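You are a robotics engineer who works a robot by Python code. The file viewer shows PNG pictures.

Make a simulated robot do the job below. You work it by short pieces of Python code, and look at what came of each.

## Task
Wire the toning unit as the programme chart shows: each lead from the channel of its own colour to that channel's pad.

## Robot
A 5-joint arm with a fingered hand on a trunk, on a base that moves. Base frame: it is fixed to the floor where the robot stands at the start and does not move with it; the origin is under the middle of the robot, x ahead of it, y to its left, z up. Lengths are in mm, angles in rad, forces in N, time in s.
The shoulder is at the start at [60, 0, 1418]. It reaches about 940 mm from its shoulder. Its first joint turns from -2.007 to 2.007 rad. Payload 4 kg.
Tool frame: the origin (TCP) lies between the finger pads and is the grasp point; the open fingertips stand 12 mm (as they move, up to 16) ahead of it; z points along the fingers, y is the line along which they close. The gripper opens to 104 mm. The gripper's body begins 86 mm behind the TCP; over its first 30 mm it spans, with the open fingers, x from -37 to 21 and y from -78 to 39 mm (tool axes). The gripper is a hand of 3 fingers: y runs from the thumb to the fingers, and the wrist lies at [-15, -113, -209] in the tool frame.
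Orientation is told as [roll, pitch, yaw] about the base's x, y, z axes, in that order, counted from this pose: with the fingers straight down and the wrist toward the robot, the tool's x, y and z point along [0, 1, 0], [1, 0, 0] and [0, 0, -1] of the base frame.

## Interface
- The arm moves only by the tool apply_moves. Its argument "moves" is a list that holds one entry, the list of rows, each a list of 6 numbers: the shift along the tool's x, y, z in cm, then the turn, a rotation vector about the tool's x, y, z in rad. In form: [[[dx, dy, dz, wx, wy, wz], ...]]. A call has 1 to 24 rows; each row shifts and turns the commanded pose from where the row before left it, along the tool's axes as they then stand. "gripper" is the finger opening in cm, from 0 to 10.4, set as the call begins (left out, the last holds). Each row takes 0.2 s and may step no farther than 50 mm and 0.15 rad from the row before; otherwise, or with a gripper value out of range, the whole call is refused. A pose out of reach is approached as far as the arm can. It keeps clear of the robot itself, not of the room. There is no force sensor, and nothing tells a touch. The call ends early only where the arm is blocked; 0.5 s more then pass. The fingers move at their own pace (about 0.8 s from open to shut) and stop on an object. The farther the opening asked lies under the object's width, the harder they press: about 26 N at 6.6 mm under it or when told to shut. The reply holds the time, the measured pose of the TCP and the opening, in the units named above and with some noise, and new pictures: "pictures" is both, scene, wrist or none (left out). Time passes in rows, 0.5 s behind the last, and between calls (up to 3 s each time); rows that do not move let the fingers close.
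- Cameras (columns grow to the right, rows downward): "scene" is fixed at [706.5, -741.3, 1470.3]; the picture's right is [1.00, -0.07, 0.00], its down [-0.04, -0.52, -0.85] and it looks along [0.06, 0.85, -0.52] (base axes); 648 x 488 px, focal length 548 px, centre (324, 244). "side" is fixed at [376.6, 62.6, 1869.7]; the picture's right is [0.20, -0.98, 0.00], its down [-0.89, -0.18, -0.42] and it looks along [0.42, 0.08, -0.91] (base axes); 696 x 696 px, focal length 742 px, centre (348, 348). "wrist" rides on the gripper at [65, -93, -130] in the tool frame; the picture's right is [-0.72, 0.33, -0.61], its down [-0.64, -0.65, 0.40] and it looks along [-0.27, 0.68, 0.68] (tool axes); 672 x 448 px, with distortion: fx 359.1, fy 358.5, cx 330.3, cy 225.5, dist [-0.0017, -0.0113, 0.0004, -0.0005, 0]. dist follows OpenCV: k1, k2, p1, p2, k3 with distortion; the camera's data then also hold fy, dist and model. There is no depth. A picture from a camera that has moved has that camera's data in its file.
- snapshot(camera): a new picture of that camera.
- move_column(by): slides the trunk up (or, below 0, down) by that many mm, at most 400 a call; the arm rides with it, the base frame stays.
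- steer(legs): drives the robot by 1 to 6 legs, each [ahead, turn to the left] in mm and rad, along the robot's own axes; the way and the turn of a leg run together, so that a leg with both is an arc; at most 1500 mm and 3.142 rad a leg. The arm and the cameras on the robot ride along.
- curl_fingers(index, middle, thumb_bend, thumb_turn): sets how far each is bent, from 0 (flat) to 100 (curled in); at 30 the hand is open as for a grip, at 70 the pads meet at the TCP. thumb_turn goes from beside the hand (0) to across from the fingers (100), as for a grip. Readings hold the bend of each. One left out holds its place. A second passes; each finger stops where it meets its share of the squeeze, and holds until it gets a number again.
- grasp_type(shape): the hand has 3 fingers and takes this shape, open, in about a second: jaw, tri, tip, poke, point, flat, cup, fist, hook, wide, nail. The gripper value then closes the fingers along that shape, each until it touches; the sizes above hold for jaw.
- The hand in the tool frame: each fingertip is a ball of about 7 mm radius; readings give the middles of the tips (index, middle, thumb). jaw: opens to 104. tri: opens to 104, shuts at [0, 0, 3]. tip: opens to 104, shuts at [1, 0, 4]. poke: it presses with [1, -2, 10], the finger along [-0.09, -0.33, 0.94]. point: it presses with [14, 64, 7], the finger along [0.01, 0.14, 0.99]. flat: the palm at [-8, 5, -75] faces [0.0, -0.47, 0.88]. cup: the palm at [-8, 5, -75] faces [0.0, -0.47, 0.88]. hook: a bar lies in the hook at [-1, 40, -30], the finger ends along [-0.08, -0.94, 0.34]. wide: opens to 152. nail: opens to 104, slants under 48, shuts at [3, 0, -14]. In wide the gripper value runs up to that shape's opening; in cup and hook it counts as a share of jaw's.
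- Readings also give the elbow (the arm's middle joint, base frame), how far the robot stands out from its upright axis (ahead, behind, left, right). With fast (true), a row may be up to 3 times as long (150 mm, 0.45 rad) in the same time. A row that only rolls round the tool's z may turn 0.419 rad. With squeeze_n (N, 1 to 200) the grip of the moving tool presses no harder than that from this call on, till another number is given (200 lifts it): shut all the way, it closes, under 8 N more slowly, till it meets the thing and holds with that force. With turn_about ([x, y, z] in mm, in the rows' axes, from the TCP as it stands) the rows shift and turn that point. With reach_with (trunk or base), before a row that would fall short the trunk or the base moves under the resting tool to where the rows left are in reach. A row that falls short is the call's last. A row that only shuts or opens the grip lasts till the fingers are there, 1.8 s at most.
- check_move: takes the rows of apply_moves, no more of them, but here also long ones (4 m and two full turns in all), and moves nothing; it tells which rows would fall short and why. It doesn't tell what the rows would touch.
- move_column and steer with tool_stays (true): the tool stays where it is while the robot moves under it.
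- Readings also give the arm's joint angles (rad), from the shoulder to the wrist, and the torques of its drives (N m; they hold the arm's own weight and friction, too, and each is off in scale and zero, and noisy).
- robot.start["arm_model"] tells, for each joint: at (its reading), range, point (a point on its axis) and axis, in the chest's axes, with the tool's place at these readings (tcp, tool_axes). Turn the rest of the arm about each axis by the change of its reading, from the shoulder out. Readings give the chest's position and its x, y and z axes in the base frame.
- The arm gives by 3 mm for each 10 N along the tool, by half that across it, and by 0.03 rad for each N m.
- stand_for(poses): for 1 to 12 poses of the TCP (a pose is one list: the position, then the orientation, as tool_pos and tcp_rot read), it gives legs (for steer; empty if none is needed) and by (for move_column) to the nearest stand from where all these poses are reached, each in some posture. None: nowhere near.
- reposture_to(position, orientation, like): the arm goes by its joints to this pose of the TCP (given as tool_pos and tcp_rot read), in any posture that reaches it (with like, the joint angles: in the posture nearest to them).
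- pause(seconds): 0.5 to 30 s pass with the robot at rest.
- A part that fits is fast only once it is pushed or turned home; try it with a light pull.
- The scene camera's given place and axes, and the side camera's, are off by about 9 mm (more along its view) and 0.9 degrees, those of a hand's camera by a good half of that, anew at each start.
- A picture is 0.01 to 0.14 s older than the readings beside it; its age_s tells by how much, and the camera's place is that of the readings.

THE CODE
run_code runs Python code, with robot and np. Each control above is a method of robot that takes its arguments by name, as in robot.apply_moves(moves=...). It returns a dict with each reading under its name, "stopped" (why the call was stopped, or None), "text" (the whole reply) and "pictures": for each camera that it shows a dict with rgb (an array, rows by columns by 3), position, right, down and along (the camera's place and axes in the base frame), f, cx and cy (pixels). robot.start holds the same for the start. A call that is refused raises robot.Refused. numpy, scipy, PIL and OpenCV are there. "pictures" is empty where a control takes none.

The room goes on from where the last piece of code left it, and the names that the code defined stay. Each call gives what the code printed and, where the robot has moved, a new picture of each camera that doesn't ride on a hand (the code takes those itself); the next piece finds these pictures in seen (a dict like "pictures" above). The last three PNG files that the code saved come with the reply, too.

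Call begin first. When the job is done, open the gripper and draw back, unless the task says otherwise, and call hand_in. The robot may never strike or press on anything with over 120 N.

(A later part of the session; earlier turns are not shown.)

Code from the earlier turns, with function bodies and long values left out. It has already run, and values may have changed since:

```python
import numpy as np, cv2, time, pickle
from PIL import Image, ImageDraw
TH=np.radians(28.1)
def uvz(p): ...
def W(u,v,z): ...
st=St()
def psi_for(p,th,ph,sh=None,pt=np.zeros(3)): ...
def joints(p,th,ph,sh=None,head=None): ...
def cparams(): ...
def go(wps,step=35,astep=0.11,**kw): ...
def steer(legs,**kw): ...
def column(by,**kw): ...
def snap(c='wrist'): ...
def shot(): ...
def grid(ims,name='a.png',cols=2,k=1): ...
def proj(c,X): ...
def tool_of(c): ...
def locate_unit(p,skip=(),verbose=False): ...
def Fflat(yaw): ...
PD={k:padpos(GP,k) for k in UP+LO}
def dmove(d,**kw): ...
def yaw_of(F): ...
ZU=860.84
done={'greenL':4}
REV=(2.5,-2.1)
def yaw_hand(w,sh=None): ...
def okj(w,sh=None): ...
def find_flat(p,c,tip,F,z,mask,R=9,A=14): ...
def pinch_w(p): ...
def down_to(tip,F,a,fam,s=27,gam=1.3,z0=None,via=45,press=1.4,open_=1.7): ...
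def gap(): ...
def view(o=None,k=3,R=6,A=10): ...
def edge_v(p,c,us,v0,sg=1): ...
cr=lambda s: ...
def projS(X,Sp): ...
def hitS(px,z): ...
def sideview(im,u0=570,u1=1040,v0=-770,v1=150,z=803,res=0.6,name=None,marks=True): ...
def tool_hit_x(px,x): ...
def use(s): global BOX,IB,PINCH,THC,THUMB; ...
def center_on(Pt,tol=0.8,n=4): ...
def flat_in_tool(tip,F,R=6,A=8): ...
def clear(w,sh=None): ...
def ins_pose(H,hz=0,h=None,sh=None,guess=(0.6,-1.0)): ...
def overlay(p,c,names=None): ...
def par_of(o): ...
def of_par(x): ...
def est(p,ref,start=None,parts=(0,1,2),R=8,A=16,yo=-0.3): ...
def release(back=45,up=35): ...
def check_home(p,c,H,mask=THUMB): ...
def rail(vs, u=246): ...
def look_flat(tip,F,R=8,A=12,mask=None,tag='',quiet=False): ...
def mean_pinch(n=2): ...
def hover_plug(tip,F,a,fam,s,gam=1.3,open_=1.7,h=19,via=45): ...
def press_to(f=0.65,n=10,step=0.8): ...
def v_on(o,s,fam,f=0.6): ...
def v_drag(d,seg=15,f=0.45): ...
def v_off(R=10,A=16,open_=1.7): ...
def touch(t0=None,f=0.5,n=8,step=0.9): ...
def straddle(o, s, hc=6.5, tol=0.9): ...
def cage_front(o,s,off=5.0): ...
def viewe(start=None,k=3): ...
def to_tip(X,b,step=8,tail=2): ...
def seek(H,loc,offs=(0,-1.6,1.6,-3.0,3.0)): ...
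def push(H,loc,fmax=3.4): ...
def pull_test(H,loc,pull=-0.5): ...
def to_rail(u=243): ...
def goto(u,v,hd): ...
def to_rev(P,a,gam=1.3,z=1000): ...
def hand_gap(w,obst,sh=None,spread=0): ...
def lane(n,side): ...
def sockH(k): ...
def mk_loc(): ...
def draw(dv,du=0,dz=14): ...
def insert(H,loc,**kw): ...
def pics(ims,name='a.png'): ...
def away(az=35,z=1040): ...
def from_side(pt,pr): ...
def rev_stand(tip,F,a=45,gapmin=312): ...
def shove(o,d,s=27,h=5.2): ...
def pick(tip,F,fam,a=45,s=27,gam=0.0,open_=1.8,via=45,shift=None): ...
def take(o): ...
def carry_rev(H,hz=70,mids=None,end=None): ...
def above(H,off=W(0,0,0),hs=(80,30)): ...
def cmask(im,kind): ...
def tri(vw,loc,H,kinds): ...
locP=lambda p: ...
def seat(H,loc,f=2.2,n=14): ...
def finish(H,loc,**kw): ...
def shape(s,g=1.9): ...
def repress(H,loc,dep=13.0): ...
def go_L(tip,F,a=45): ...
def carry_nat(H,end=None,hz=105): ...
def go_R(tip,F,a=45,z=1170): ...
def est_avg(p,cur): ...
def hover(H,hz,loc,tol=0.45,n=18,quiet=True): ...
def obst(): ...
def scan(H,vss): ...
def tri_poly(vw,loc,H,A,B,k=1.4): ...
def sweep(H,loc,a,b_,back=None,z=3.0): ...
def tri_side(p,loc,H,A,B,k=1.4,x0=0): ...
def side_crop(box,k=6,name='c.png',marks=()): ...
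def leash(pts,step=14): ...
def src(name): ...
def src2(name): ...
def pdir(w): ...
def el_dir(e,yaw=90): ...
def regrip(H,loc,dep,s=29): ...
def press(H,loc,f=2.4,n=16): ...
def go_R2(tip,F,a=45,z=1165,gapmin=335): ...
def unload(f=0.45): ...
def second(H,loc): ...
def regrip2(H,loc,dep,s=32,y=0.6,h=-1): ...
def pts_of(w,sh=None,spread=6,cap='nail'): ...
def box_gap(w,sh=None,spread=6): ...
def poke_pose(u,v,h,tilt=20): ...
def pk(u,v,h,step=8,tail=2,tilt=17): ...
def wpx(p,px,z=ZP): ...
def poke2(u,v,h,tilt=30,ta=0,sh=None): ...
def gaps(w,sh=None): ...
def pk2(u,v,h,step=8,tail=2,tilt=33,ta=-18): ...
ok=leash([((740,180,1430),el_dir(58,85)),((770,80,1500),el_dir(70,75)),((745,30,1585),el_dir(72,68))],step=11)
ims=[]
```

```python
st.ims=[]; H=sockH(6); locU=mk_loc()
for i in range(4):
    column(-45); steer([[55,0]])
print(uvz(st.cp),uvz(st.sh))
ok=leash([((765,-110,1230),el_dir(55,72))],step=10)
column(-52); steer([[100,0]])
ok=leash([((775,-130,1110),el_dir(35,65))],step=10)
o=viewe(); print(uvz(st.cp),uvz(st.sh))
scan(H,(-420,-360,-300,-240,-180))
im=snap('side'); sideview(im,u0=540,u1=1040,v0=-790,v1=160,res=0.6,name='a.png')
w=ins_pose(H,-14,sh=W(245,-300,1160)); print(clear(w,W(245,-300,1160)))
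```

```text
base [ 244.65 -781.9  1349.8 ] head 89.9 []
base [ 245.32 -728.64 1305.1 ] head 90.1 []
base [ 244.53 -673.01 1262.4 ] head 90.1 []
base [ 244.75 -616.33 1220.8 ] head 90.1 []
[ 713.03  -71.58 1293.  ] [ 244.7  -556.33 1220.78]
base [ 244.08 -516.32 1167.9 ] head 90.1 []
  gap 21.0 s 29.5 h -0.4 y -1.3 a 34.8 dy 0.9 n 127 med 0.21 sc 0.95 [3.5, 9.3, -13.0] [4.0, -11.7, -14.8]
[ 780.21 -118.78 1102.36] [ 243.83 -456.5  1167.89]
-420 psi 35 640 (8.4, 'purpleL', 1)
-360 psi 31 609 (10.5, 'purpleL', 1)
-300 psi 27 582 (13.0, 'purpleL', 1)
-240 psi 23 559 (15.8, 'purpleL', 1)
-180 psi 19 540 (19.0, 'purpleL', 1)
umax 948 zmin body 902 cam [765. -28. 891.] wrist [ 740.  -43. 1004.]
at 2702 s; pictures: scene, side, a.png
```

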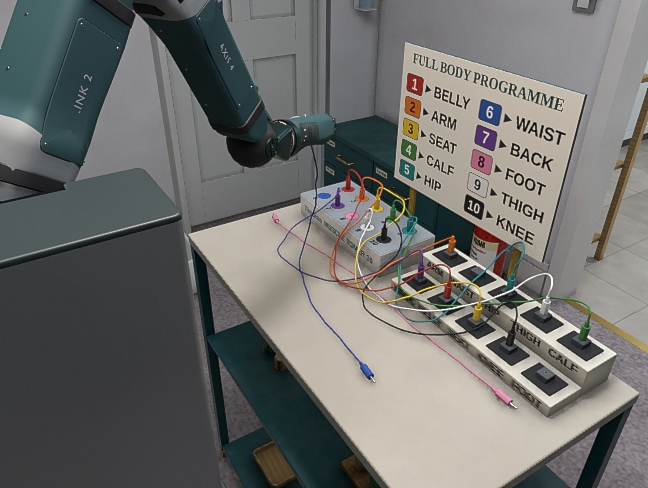

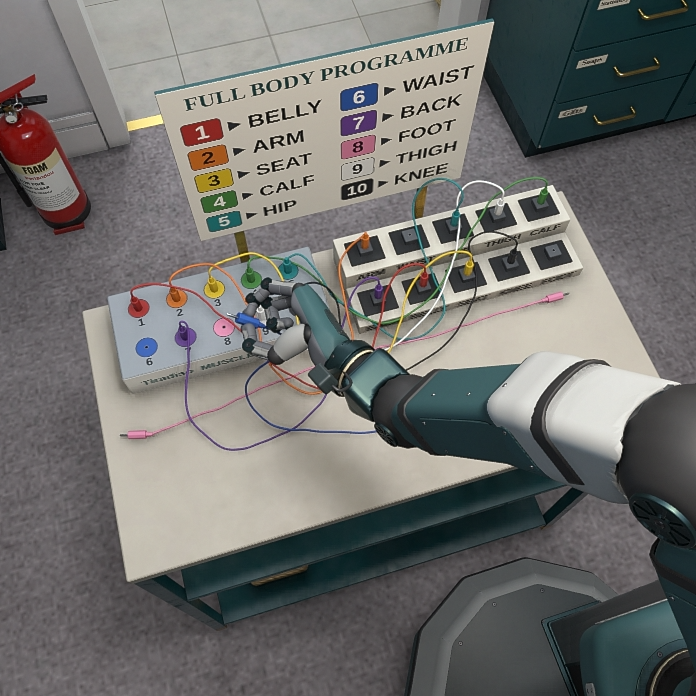

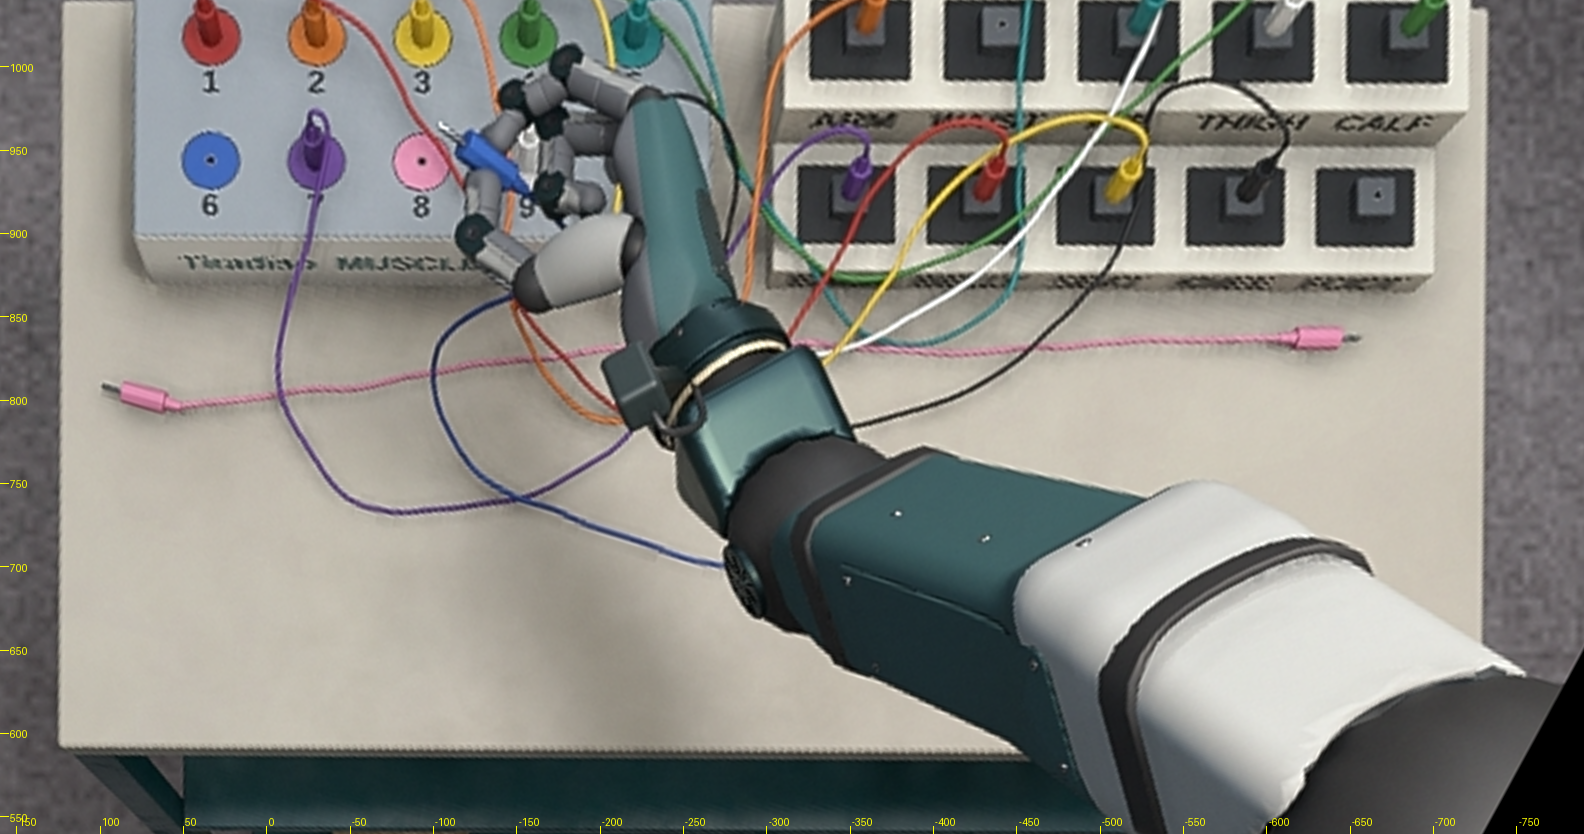

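```python
st.ims=[]
go([(W(770,-220,1050),0.3,1.1)],step=12,astep=0.06)
rail(-210)
w=ins_pose(H,-14); print('psi %.0f'%np.degrees(psi_for(*w)-TH),okj(w),clear(w),hand_gap(w,obst(),spread=6), uvz(st.cp))
wp=[(W(790,25,1010),0.6,0.1),(W(840,25,ZU+135),w[1],w[2])]
print([okj(x) for x in wp])
go(wp,step=14,astep=0.06,tail=2); o=viewe()
if o['sc']>0.7 and not st.bad:
    vw=above(H,hs=(80,25))
```

```text
base [ 245.96 -270.77 1168.3 ] head 89.3 []
psi 21 True umax 949 zmin body 902 cam [760. -11. 891.] wrist [ 733.  -23. 1004.] (17.3, 'purpleL', 1) [ 775.97   18.26 1050.5 ]
[np.True_, np.True_]
  gap 20.7 s 29.1 h 0.0 y -1.6 a 33.4 dy -0.5 n 124 med 0.19 sc 0.96 [4.6, 8.7, -14.4] [2.9, -12.0, -14.5]
  gap 20.7 s 29.1 h 0.0 y -1.6 a 33.9 dy -0.3 n 124 med 0.18 sc 0.96 [4.6, 8.7, -14.4] [2.9, -12.0, -14.5]
  gap 20.7 s 29.1 h 0.0 y -1.5 a 34.2 dy -0.5 n 126 med 0.18 sc 0.96 [4.6, 8.7, -14.4] [2.9, -12.0, -14.5]
at 2719 s; pictures: scene, side, b.png
```

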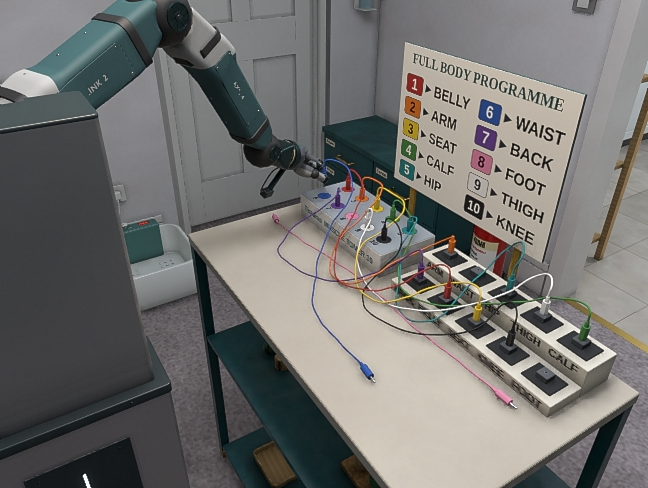

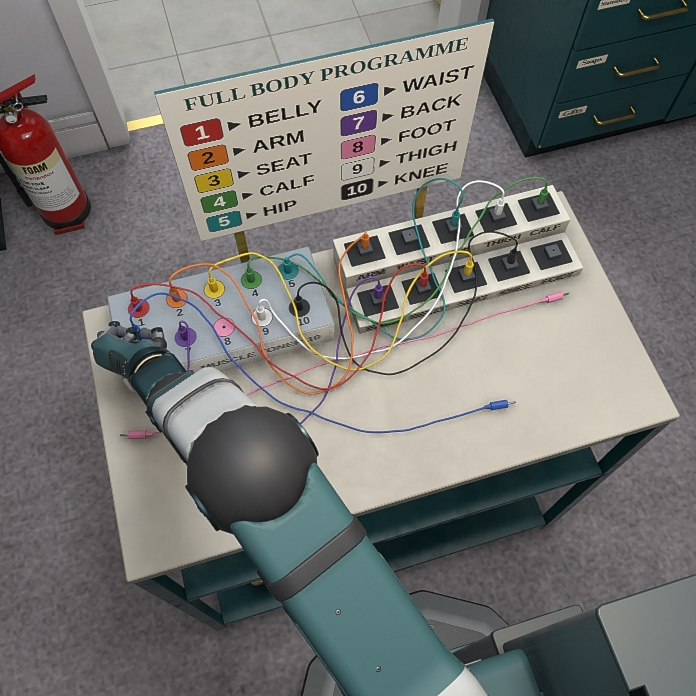

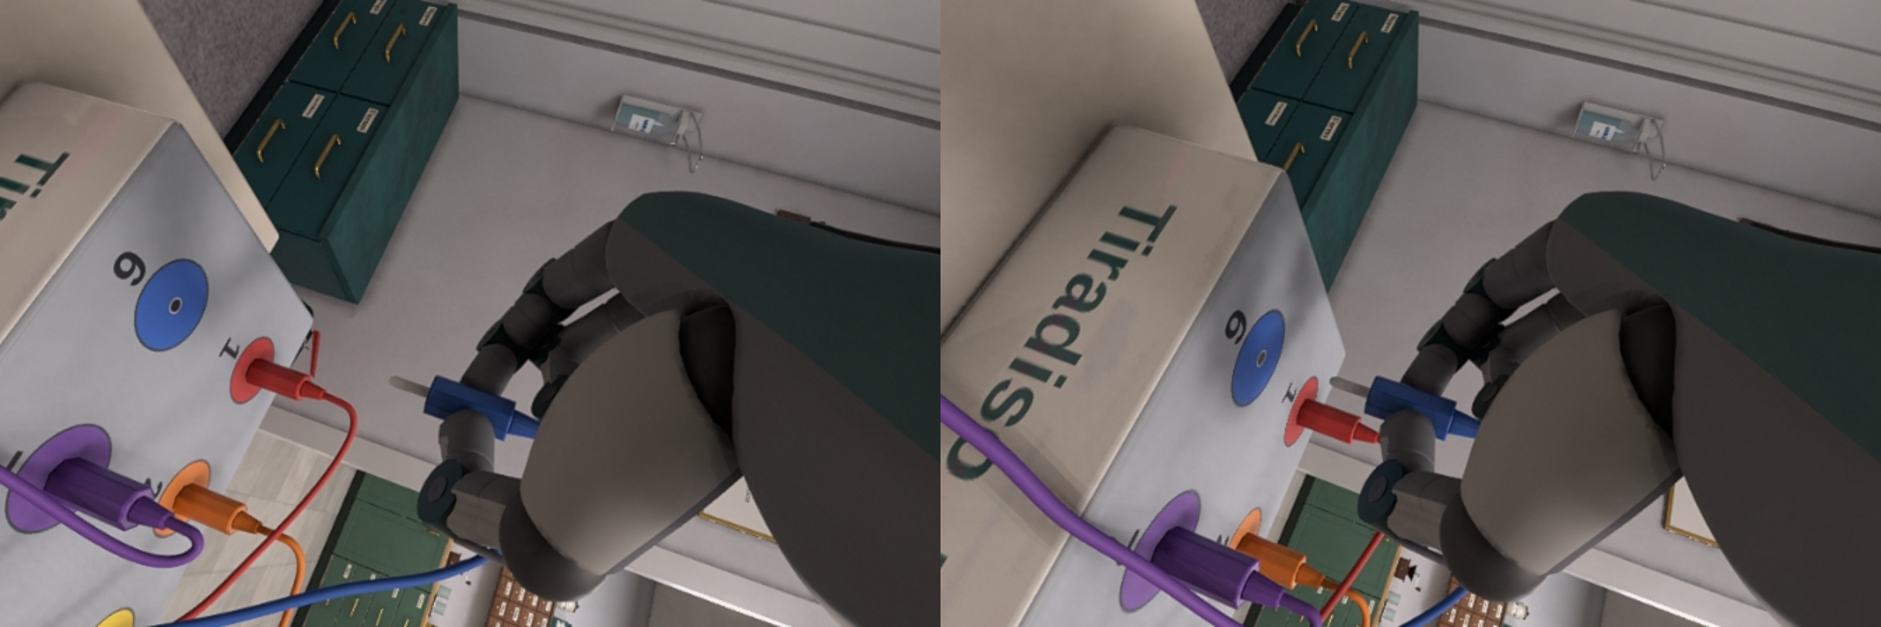

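```python
for i in range(3):
    p=shot(); a=locU(p); b=locate_unit(p,skip=(9,10,4,5)); print(a[1:],b[1:],uvz(tool_of(a[0])[0]-p['tp']).round(1),uvz(tool_of(b[0])[0]-p['tp']).round(1))
ok=insert(H,locU); print(ok); pics(st.ims,'a.png')
```

```text
(1, np.float64(0.00058899546718294)) (3, np.float64(0.006241034529693934)) [ 0.2 -0.   0.6] [-0.6 -0.2  1. ]
(1, np.float64(0.000589539027345154)) (3, np.float64(0.007258057086517056)) [ 0.2 -0.   0.6] [-0.6 -0.2  1. ]
(1, np.float64(0.0005925434480786862)) (3, np.float64(0.005371900908812677)) [ 0.2 -0.   0.6] [-0.6 -0.2  1. ]
hover 1.0 0.9 1.6 0.1 err [0.  0.1 0.2] n1 tilt 0.3 s 29.1 h 0.0 y -1.5 a 34.1 dy -0.6 n 125 med 0.22 sc 0.95
off 0.0: depth 2.5 force 0.62 slip [-0.   0.2  0.3] steps 4
push 3.1/1.7 4.7/0.3 5.4/0.6 5.9/0.9 8.8/0.5? 8.4/0.6 9.3/0.8? 10.1/1.1? 11.0/1.3? 11.4/1.4? 11.9/1.7? 12.3/1.8? 11.9/2.3? 12.1/2.4? 14.9/1.8? 15.2/1.9? 16.8/1.9? 16.9/2.4? slip [0.  0.5 1.8] xy [ 0.6 -0.1]
pull -1.02 hand depth 13.7 0
seat 15.0/1.1 14.3/1.3 14.8/1.7 16.3/2.2 16.4/2.1 16.7/2.4 left 0.46
depth 13.7 tilt 0.6 n 82 med 0.08
True
at 2754 s; pictures: scene, side, a.png
```

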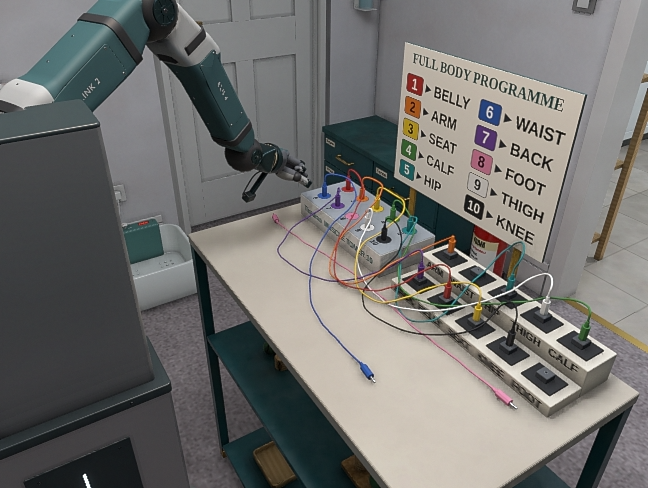

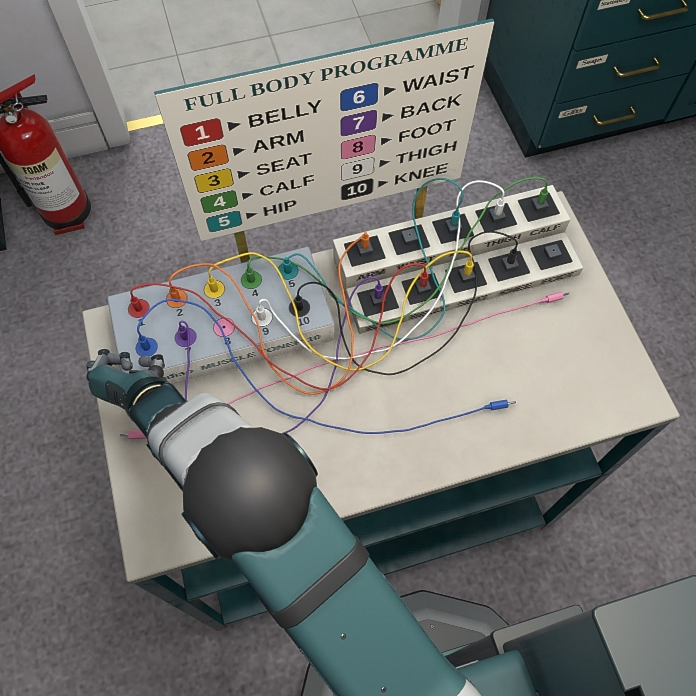

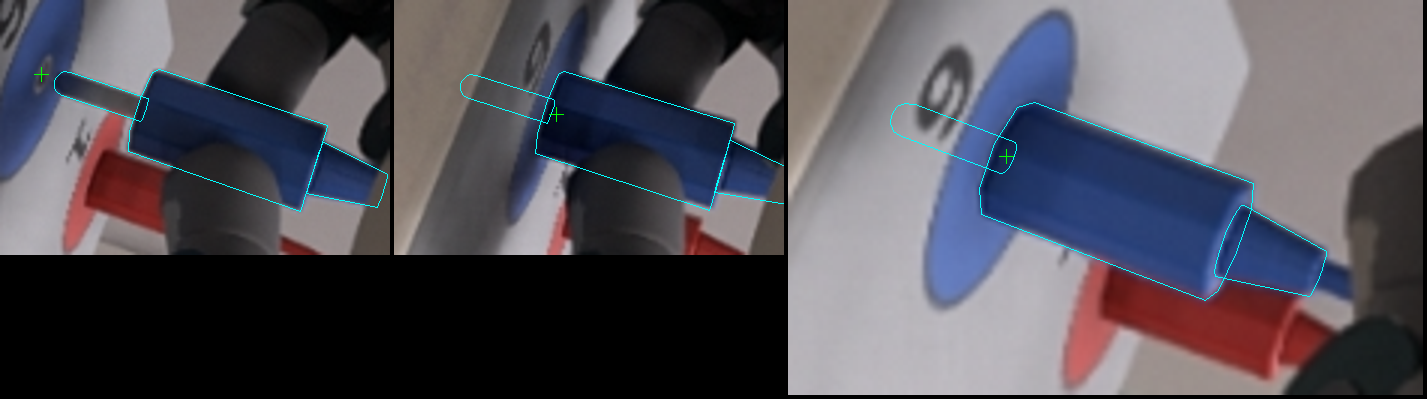

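```python
done['blueL']=6
dmove(W(-20,0,25),step=14,tail=2); p=shot(); r=locate_unit(p,skip=(4,5,9,10)); print(r[1:]); i1=check_home(p,r[0],H)
away(az=35)
side_crop((430,370,560,450),k=8,name='a.png')
```

```text
(2, np.float64(0.020567998813902477))
depth 13.7 tilt 0.6 n 87 med 0.09
at 2758 s; pictures: scene, side, a.png
```

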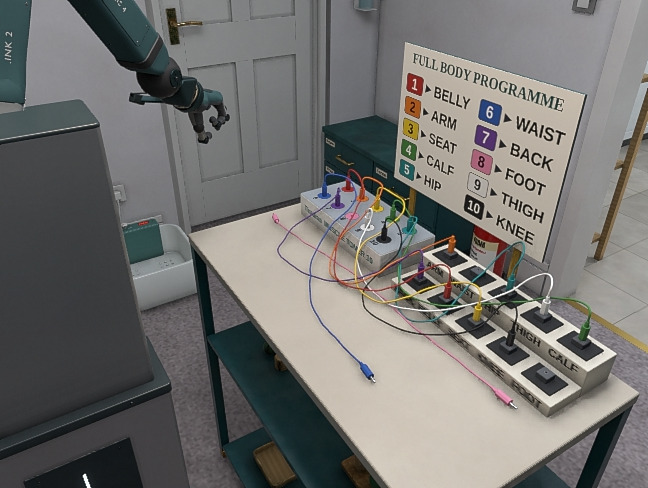

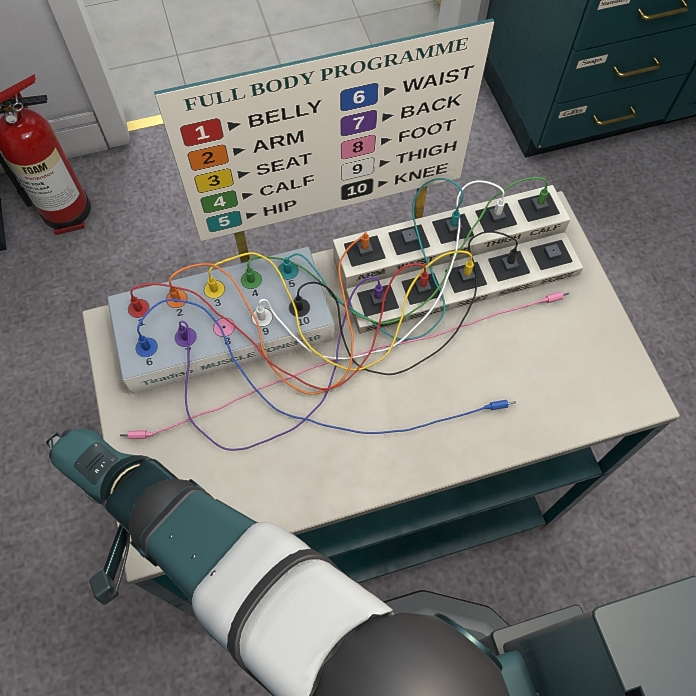

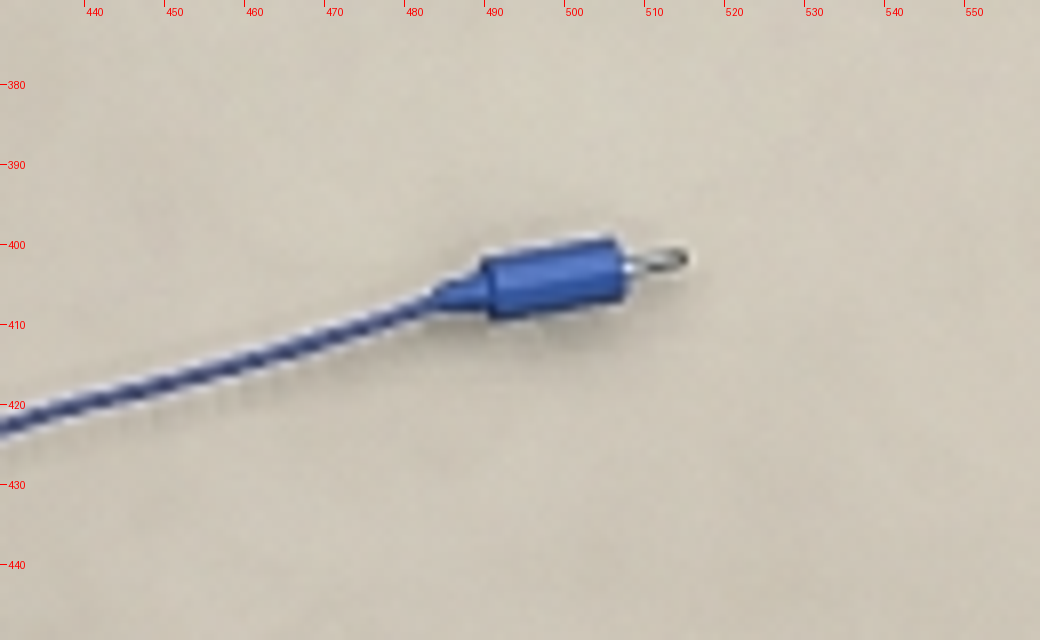

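```python
tip,F=from_side((515.5,401.6),(483.6,406.8)); print(uvz(tip),np.degrees(yaw_of(F)))
F2=Fflat(yaw_of(F)+np.radians(5))
go_R2(tip,F2,gapmin=320)
ok=(not st.bad) and pick(tip,F,REV,s=28.5); print(ok); pics(st.ims,'a.png')
H=PD['WAIST']
if ok:
    w=ins_pose(H,-14); print(hand_gap(w,obst(),spread=6),clear(w),joints(*w)['D'])
```

```text
[ 681.96 -494.82  806.1 ] -97.27504778555169
stand [ 270. -786.   41.] rho 645 gap 322
base [ 240.02 -806.07 1150.5 ] head 89.0 []
base [ 268.47 -783.16 1149.7 ] head 40.6 []
skew -4.7 ok True
seen [ 682.5 -495.1] yaw -97.9 s 29.1 h 17.6 y 10.4 a 45.1 dy 4.4 n 109 med 0.30 sc 0.75
touch 3.6/-0.06 4.5/-0.11 2.5/0.10 2.4/-0.02 1.6/-0.66 1.9/-1.49
down [ 678.7 -496. ] yaw -105.3 s 28.7 h 2.1 y -2.3 a 44.9 dy 12.6 n 120 med 0.12 sc 0.82
  gap 24.2 s 28.9 h 1.1 y -1.1 a 43.6 dy 7.4 n 119 med 0.25 sc 0.93 [4.2, 10.9, -14.7] [2.6, -13.3, -16.1]
  gap 21.5 s 29.3 h 0.9 y -0.8 a 42.4 dy 2.4 n 121 med 0.31 sc 0.95 [4.2, 10.1, -13.9] [3.1, -11.4, -15.0]
True
(14.2, 'orangeR', 6) umax 1014 zmin body 925 cam [ 831. -466.  926.] wrist [ 821. -481. 1041.] 586.3201896145895
at 2795 s; pictures: scene, side, a.png
```

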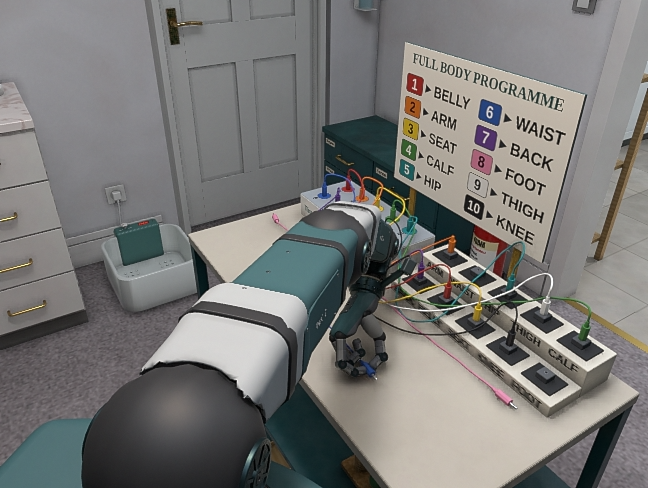

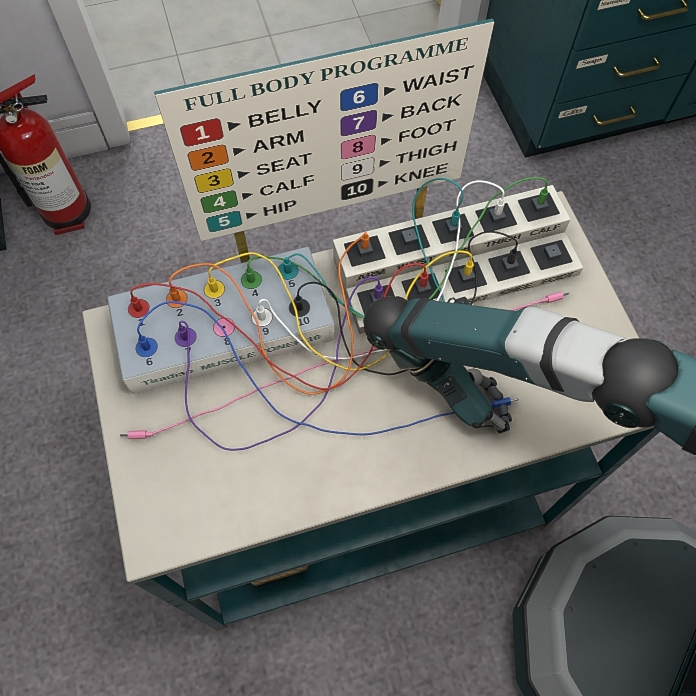

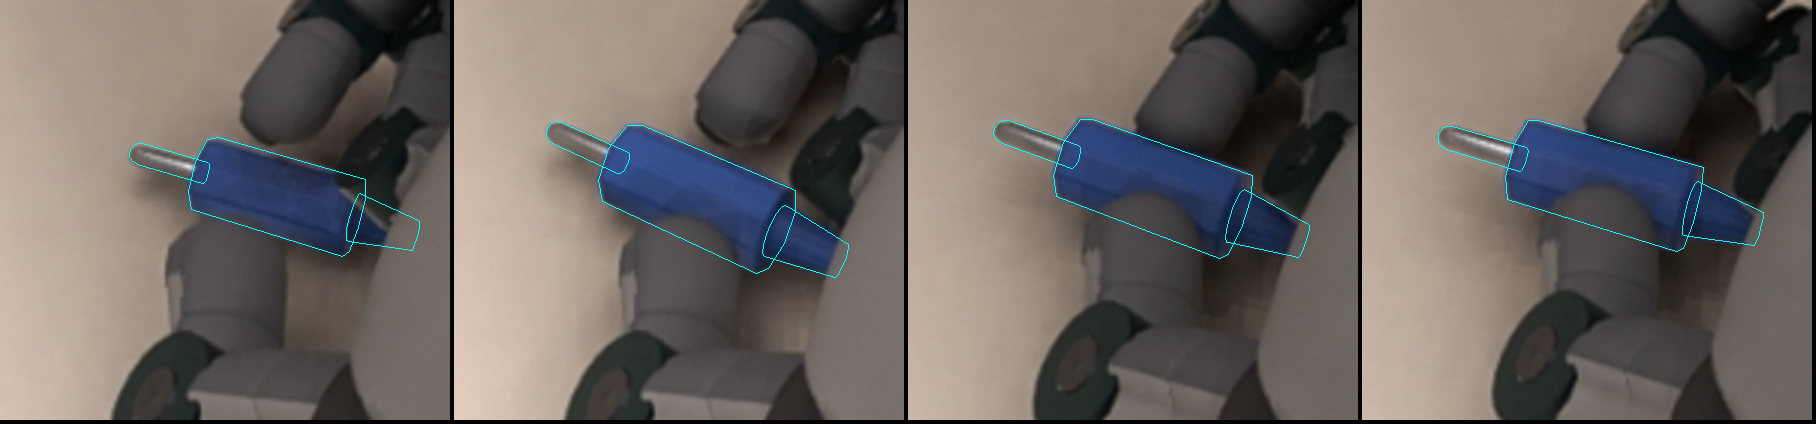

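```python
ok=carry_rev(H,end=(850,-440)); print(ok)
if ok: vw=above(H,hs=(85,40))
```

```text
psi 27 True 586 umax 1014 zmin body 925 cam [ 831. -466.  926.] wrist [ 821. -481. 1041.]
  gap 21.4 s 29.3 h 1.5 y -0.4 a 43.6 dy -0.3 n 119 med 0.32 sc 0.91 [4.2, 10.1, -13.9] [3.2, -11.3, -15.8]
True
  gap 21.2 s 29.2 h 1.4 y -0.5 a 41.7 dy -1.6 n 122 med 0.30 sc 0.93 [4.2, 10.1, -13.9] [1.3, -11.1, -16.4]
  gap 21.2 s 29.2 h 1.5 y -0.4 a 41.7 dy -1.6 n 121 med 0.23 sc 0.95 [4.2, 10.1, -13.9] [1.3, -11.1, -16.4]
at 2808 s; pictures: scene, side, b.png
```

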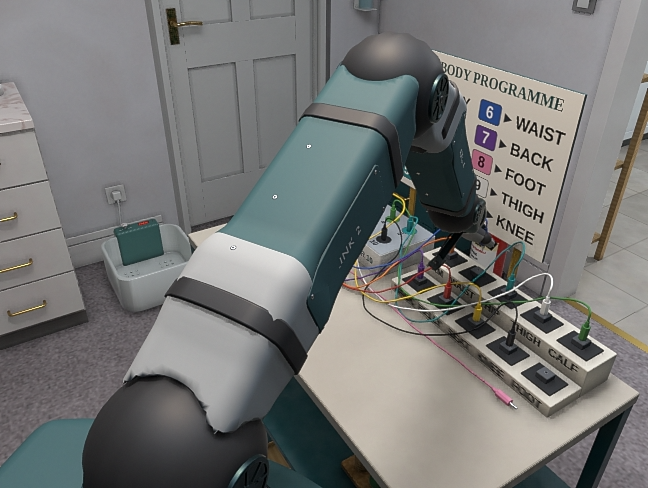

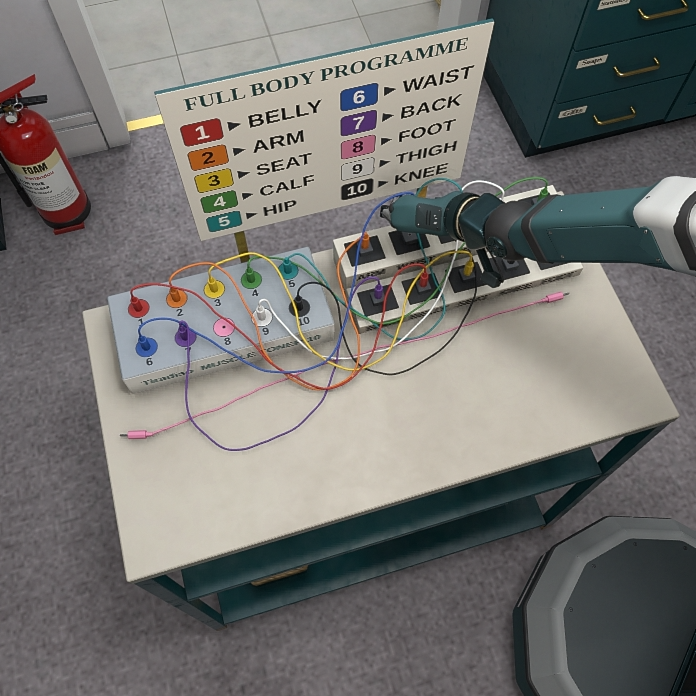

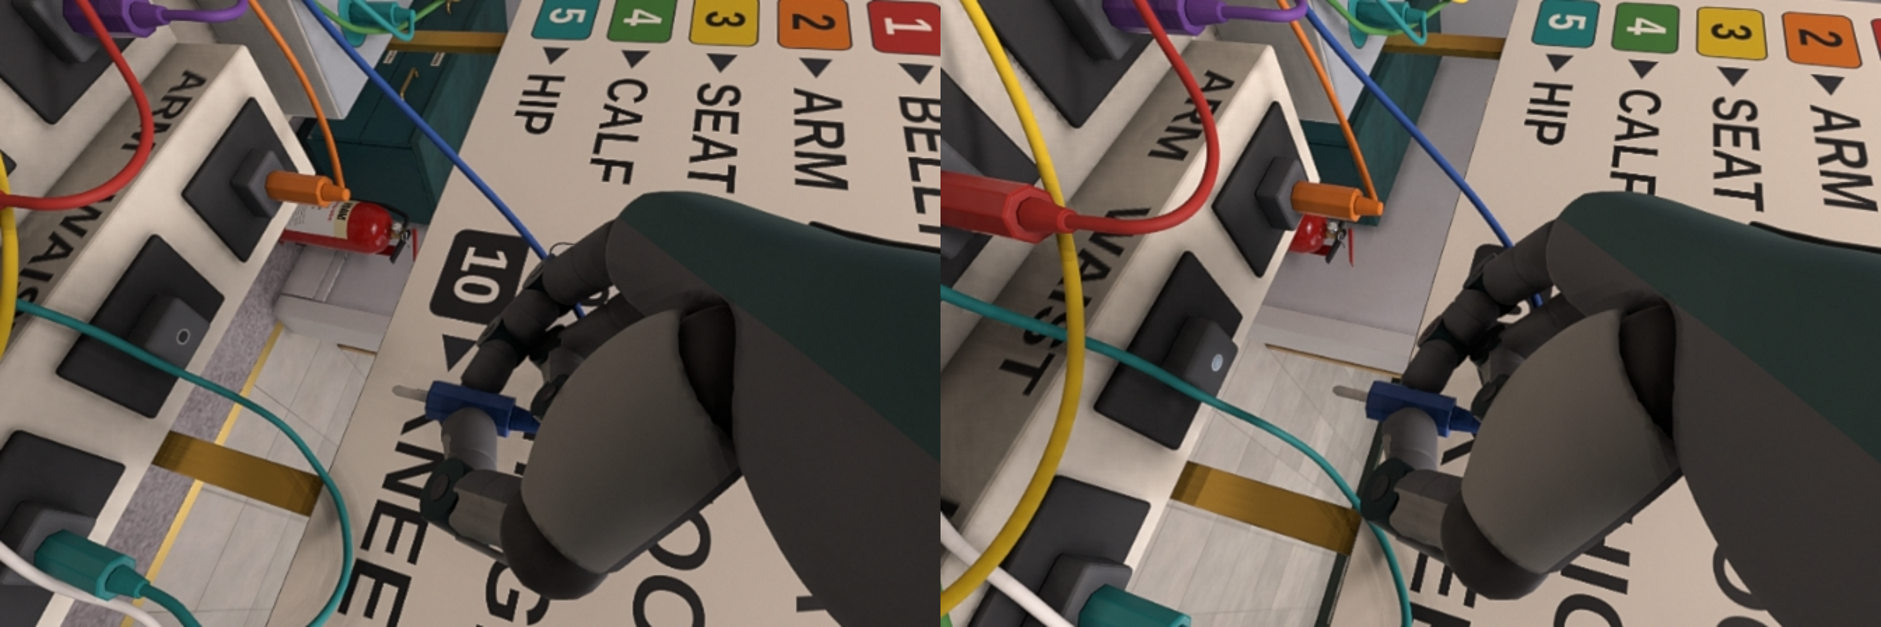

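```python
st.ims=[]; vw=above(H,hs=(20,8)); p=shot(); r=locP(p); print(r[1:],proj(r[0],H))
```

```text
gap 21.2 s 29.2 h 1.5 y -0.4 a 41.6 dy -1.6 n 122 med 0.26 sc 0.95 [4.2, 10.1, -13.9] [1.3, -11.1, -16.4]
  gap 21.2 s 29.1 h 1.4 y -0.5 a 41.8 dy -1.4 n 119 med 0.30 sc 0.92 [4.2, 10.1, -13.9] [1.3, -11.1, -16.4]
(134, np.float64(0.2375402800358011)) [[257.93 270.42]]
at 2810 s; pictures: scene, side, b.png
```

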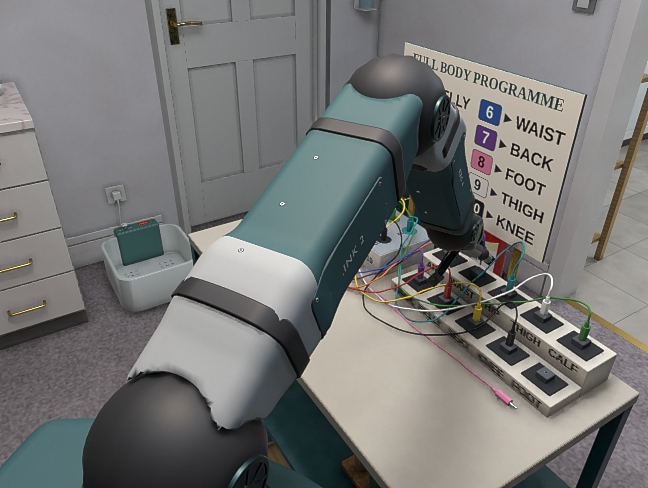

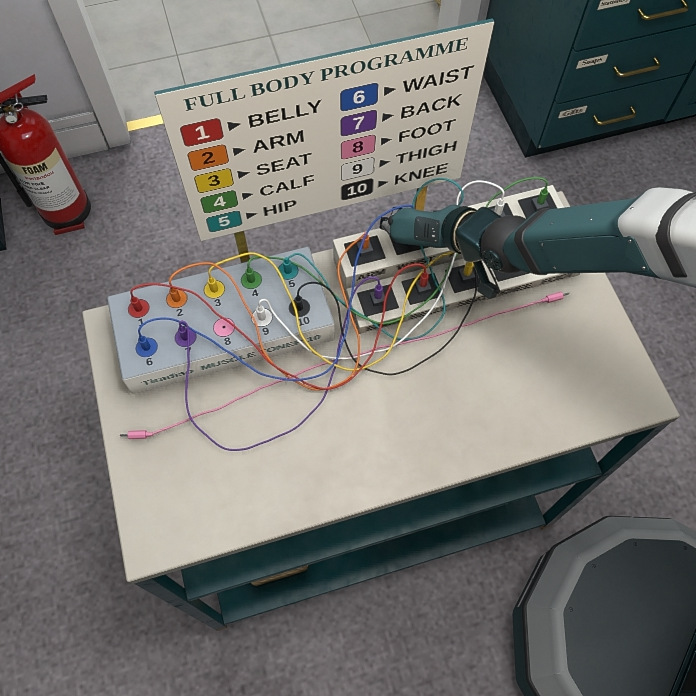

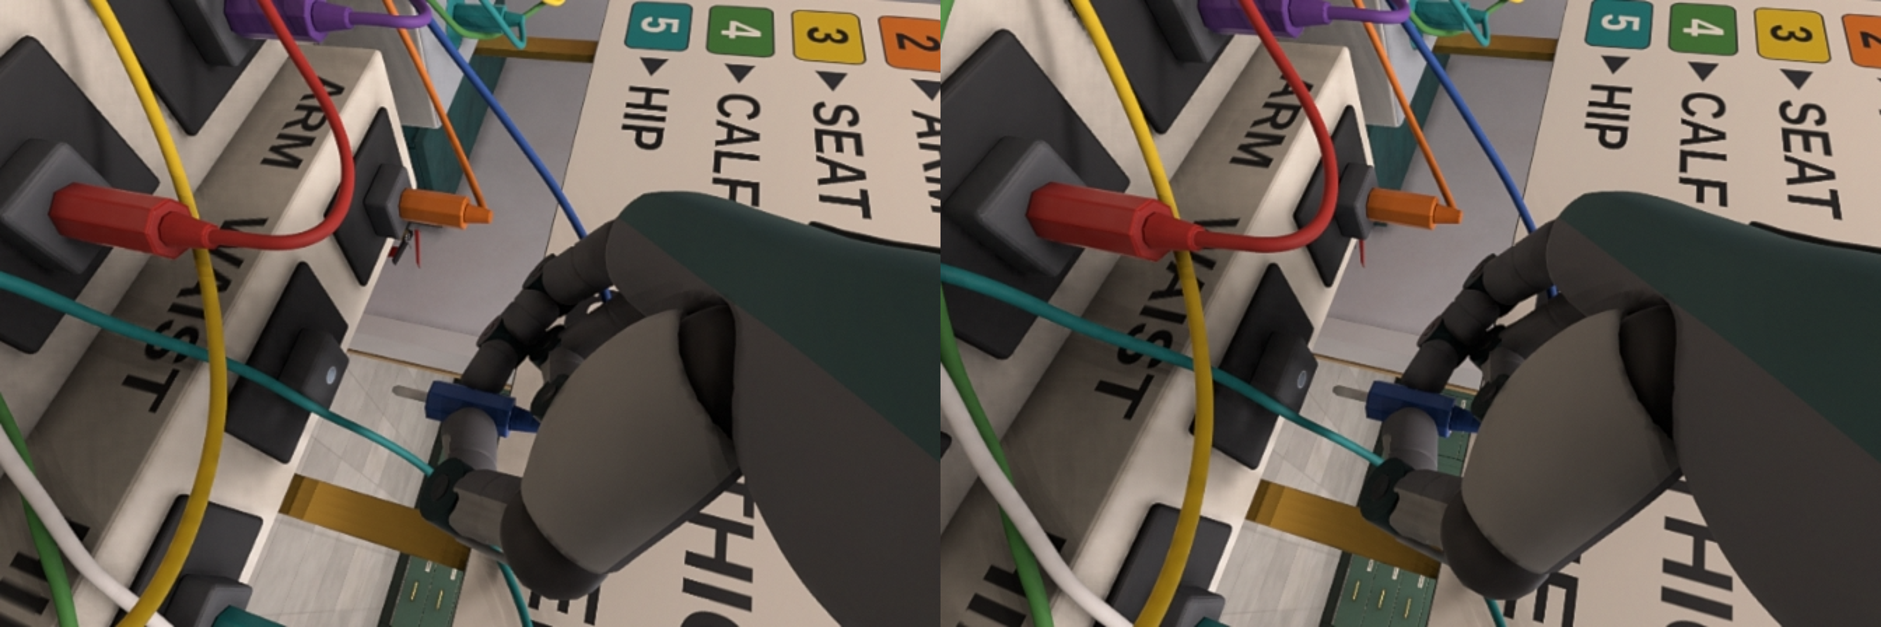

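```python
ok=insert(H,locP); print(ok); pics(st.ims,'a.png')
Image.fromarray(shot()['rgb']).resize((1344,896),Image.BICUBIC).save('b.png')
```

```text
poor fit hover 0.6 0.6 1.8 0.3 0.9 err [ 0.9 -0.1 -0.3] n125 tilt 1.6 s 29.5 h 1.1 y -0.6 a 37.1 dy -4.7 n 128 med 0.57 sc 0.83
no hover
False
at 2813 s; pictures: scene, side, a.png, b.png
```

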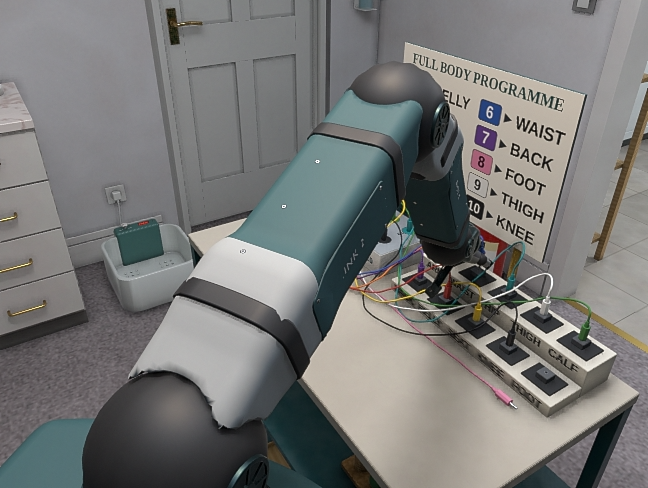

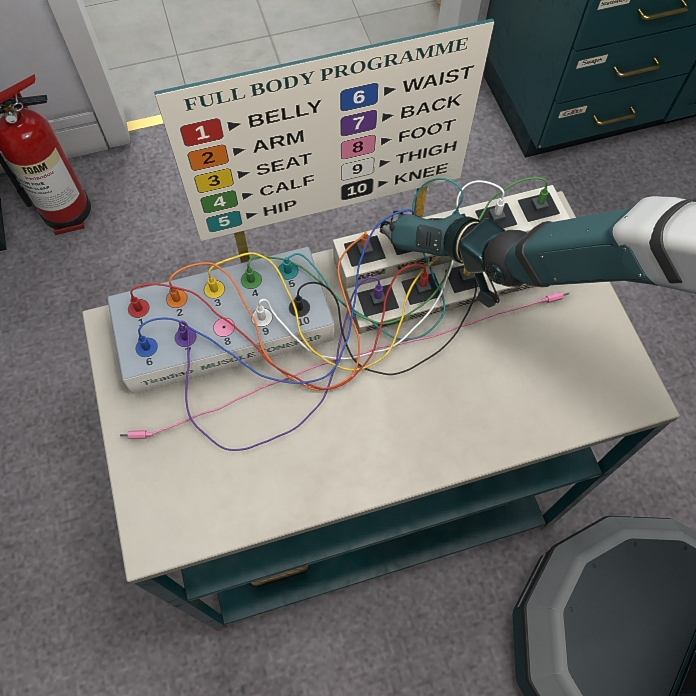

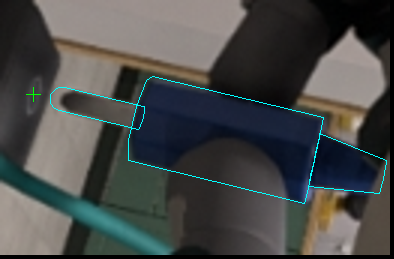

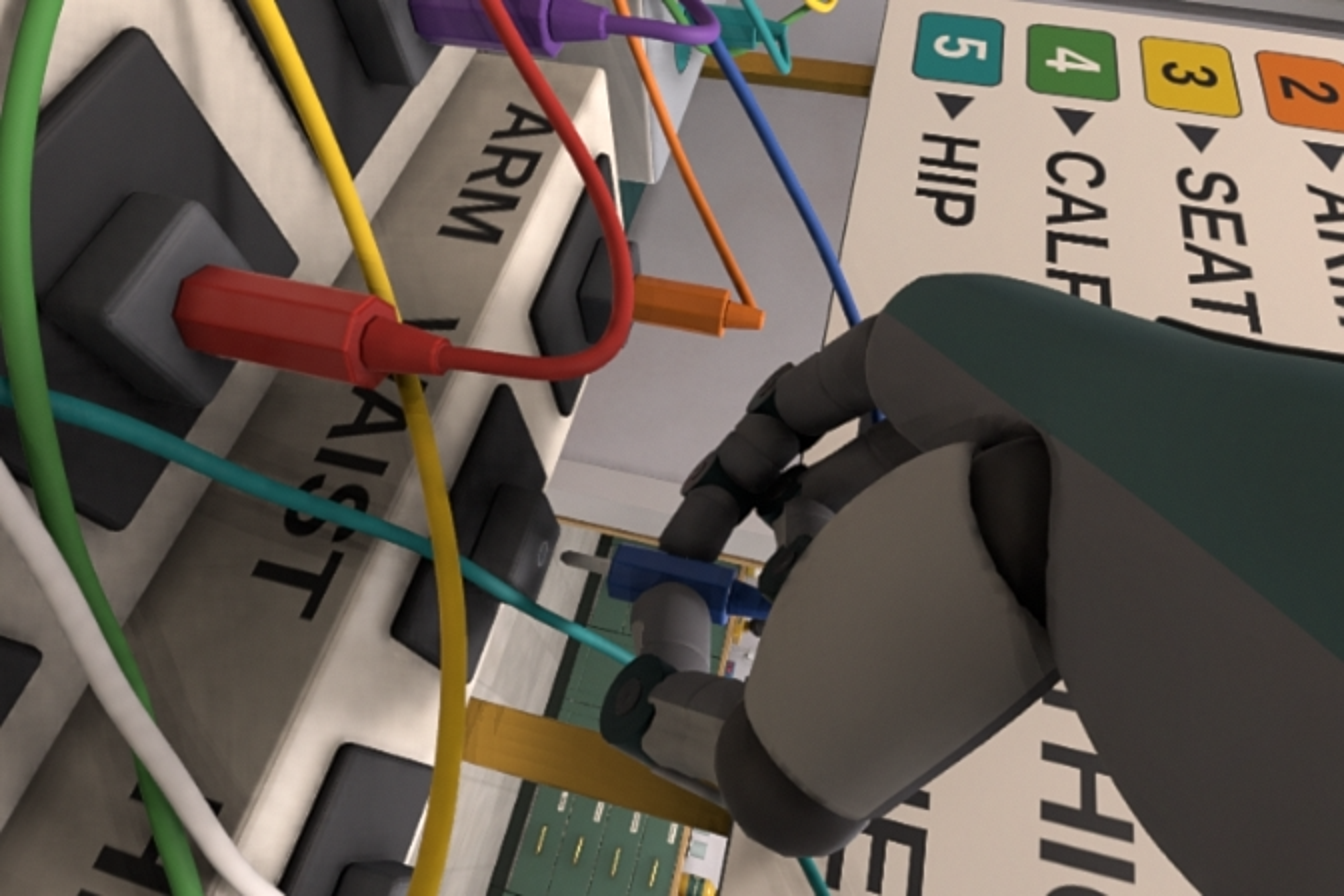

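```python
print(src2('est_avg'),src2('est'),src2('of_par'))
h0=dict(n=0,med=0); h0['tip'],h0['F']=of_par([29.2,1.45,-0.45,41.7,-1.5,par_of(st.ref)[5]]); 
st.ims=[]; st.h=h0
go([ins_pose(H,40)],step=10,tail=2); o=viewe(); o=viewe(); pics(st.ims,'a.png'); print(par_of(st.h),par_of(st.ref))
```

```text
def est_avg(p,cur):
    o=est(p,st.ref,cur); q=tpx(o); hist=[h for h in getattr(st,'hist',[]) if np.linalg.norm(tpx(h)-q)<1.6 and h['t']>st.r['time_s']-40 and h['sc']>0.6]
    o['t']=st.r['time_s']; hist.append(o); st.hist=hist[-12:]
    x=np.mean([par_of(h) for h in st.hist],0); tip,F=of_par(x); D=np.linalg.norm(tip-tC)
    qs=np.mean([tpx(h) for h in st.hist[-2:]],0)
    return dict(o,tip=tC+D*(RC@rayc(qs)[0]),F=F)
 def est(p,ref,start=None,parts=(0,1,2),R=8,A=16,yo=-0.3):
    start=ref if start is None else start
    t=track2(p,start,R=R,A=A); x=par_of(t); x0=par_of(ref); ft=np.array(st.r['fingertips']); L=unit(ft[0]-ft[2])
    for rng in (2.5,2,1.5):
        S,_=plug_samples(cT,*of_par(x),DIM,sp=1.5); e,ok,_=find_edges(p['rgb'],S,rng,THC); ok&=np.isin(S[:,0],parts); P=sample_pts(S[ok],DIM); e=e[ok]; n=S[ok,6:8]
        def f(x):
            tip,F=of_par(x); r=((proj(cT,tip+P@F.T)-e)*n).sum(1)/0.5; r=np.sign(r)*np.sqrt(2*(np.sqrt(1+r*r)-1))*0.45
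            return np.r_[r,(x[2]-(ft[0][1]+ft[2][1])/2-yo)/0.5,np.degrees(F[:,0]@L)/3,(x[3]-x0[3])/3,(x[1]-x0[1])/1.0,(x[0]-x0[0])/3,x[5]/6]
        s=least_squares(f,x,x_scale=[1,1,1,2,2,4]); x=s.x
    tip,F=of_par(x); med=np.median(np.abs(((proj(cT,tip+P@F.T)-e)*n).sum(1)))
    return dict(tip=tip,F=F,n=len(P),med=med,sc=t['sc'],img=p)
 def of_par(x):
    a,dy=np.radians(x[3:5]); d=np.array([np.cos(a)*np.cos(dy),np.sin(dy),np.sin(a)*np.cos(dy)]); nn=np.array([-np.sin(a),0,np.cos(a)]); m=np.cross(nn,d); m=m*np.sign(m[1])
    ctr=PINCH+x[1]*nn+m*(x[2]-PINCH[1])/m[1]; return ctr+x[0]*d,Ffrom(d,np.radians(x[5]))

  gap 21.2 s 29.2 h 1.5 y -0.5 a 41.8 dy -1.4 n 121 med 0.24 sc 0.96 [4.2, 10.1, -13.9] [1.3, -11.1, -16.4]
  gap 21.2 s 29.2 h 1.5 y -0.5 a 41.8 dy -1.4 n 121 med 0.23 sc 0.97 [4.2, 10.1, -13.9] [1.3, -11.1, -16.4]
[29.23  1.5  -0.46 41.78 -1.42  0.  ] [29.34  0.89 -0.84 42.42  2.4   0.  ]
at 2815 s; pictures: scene, side, a.png
```

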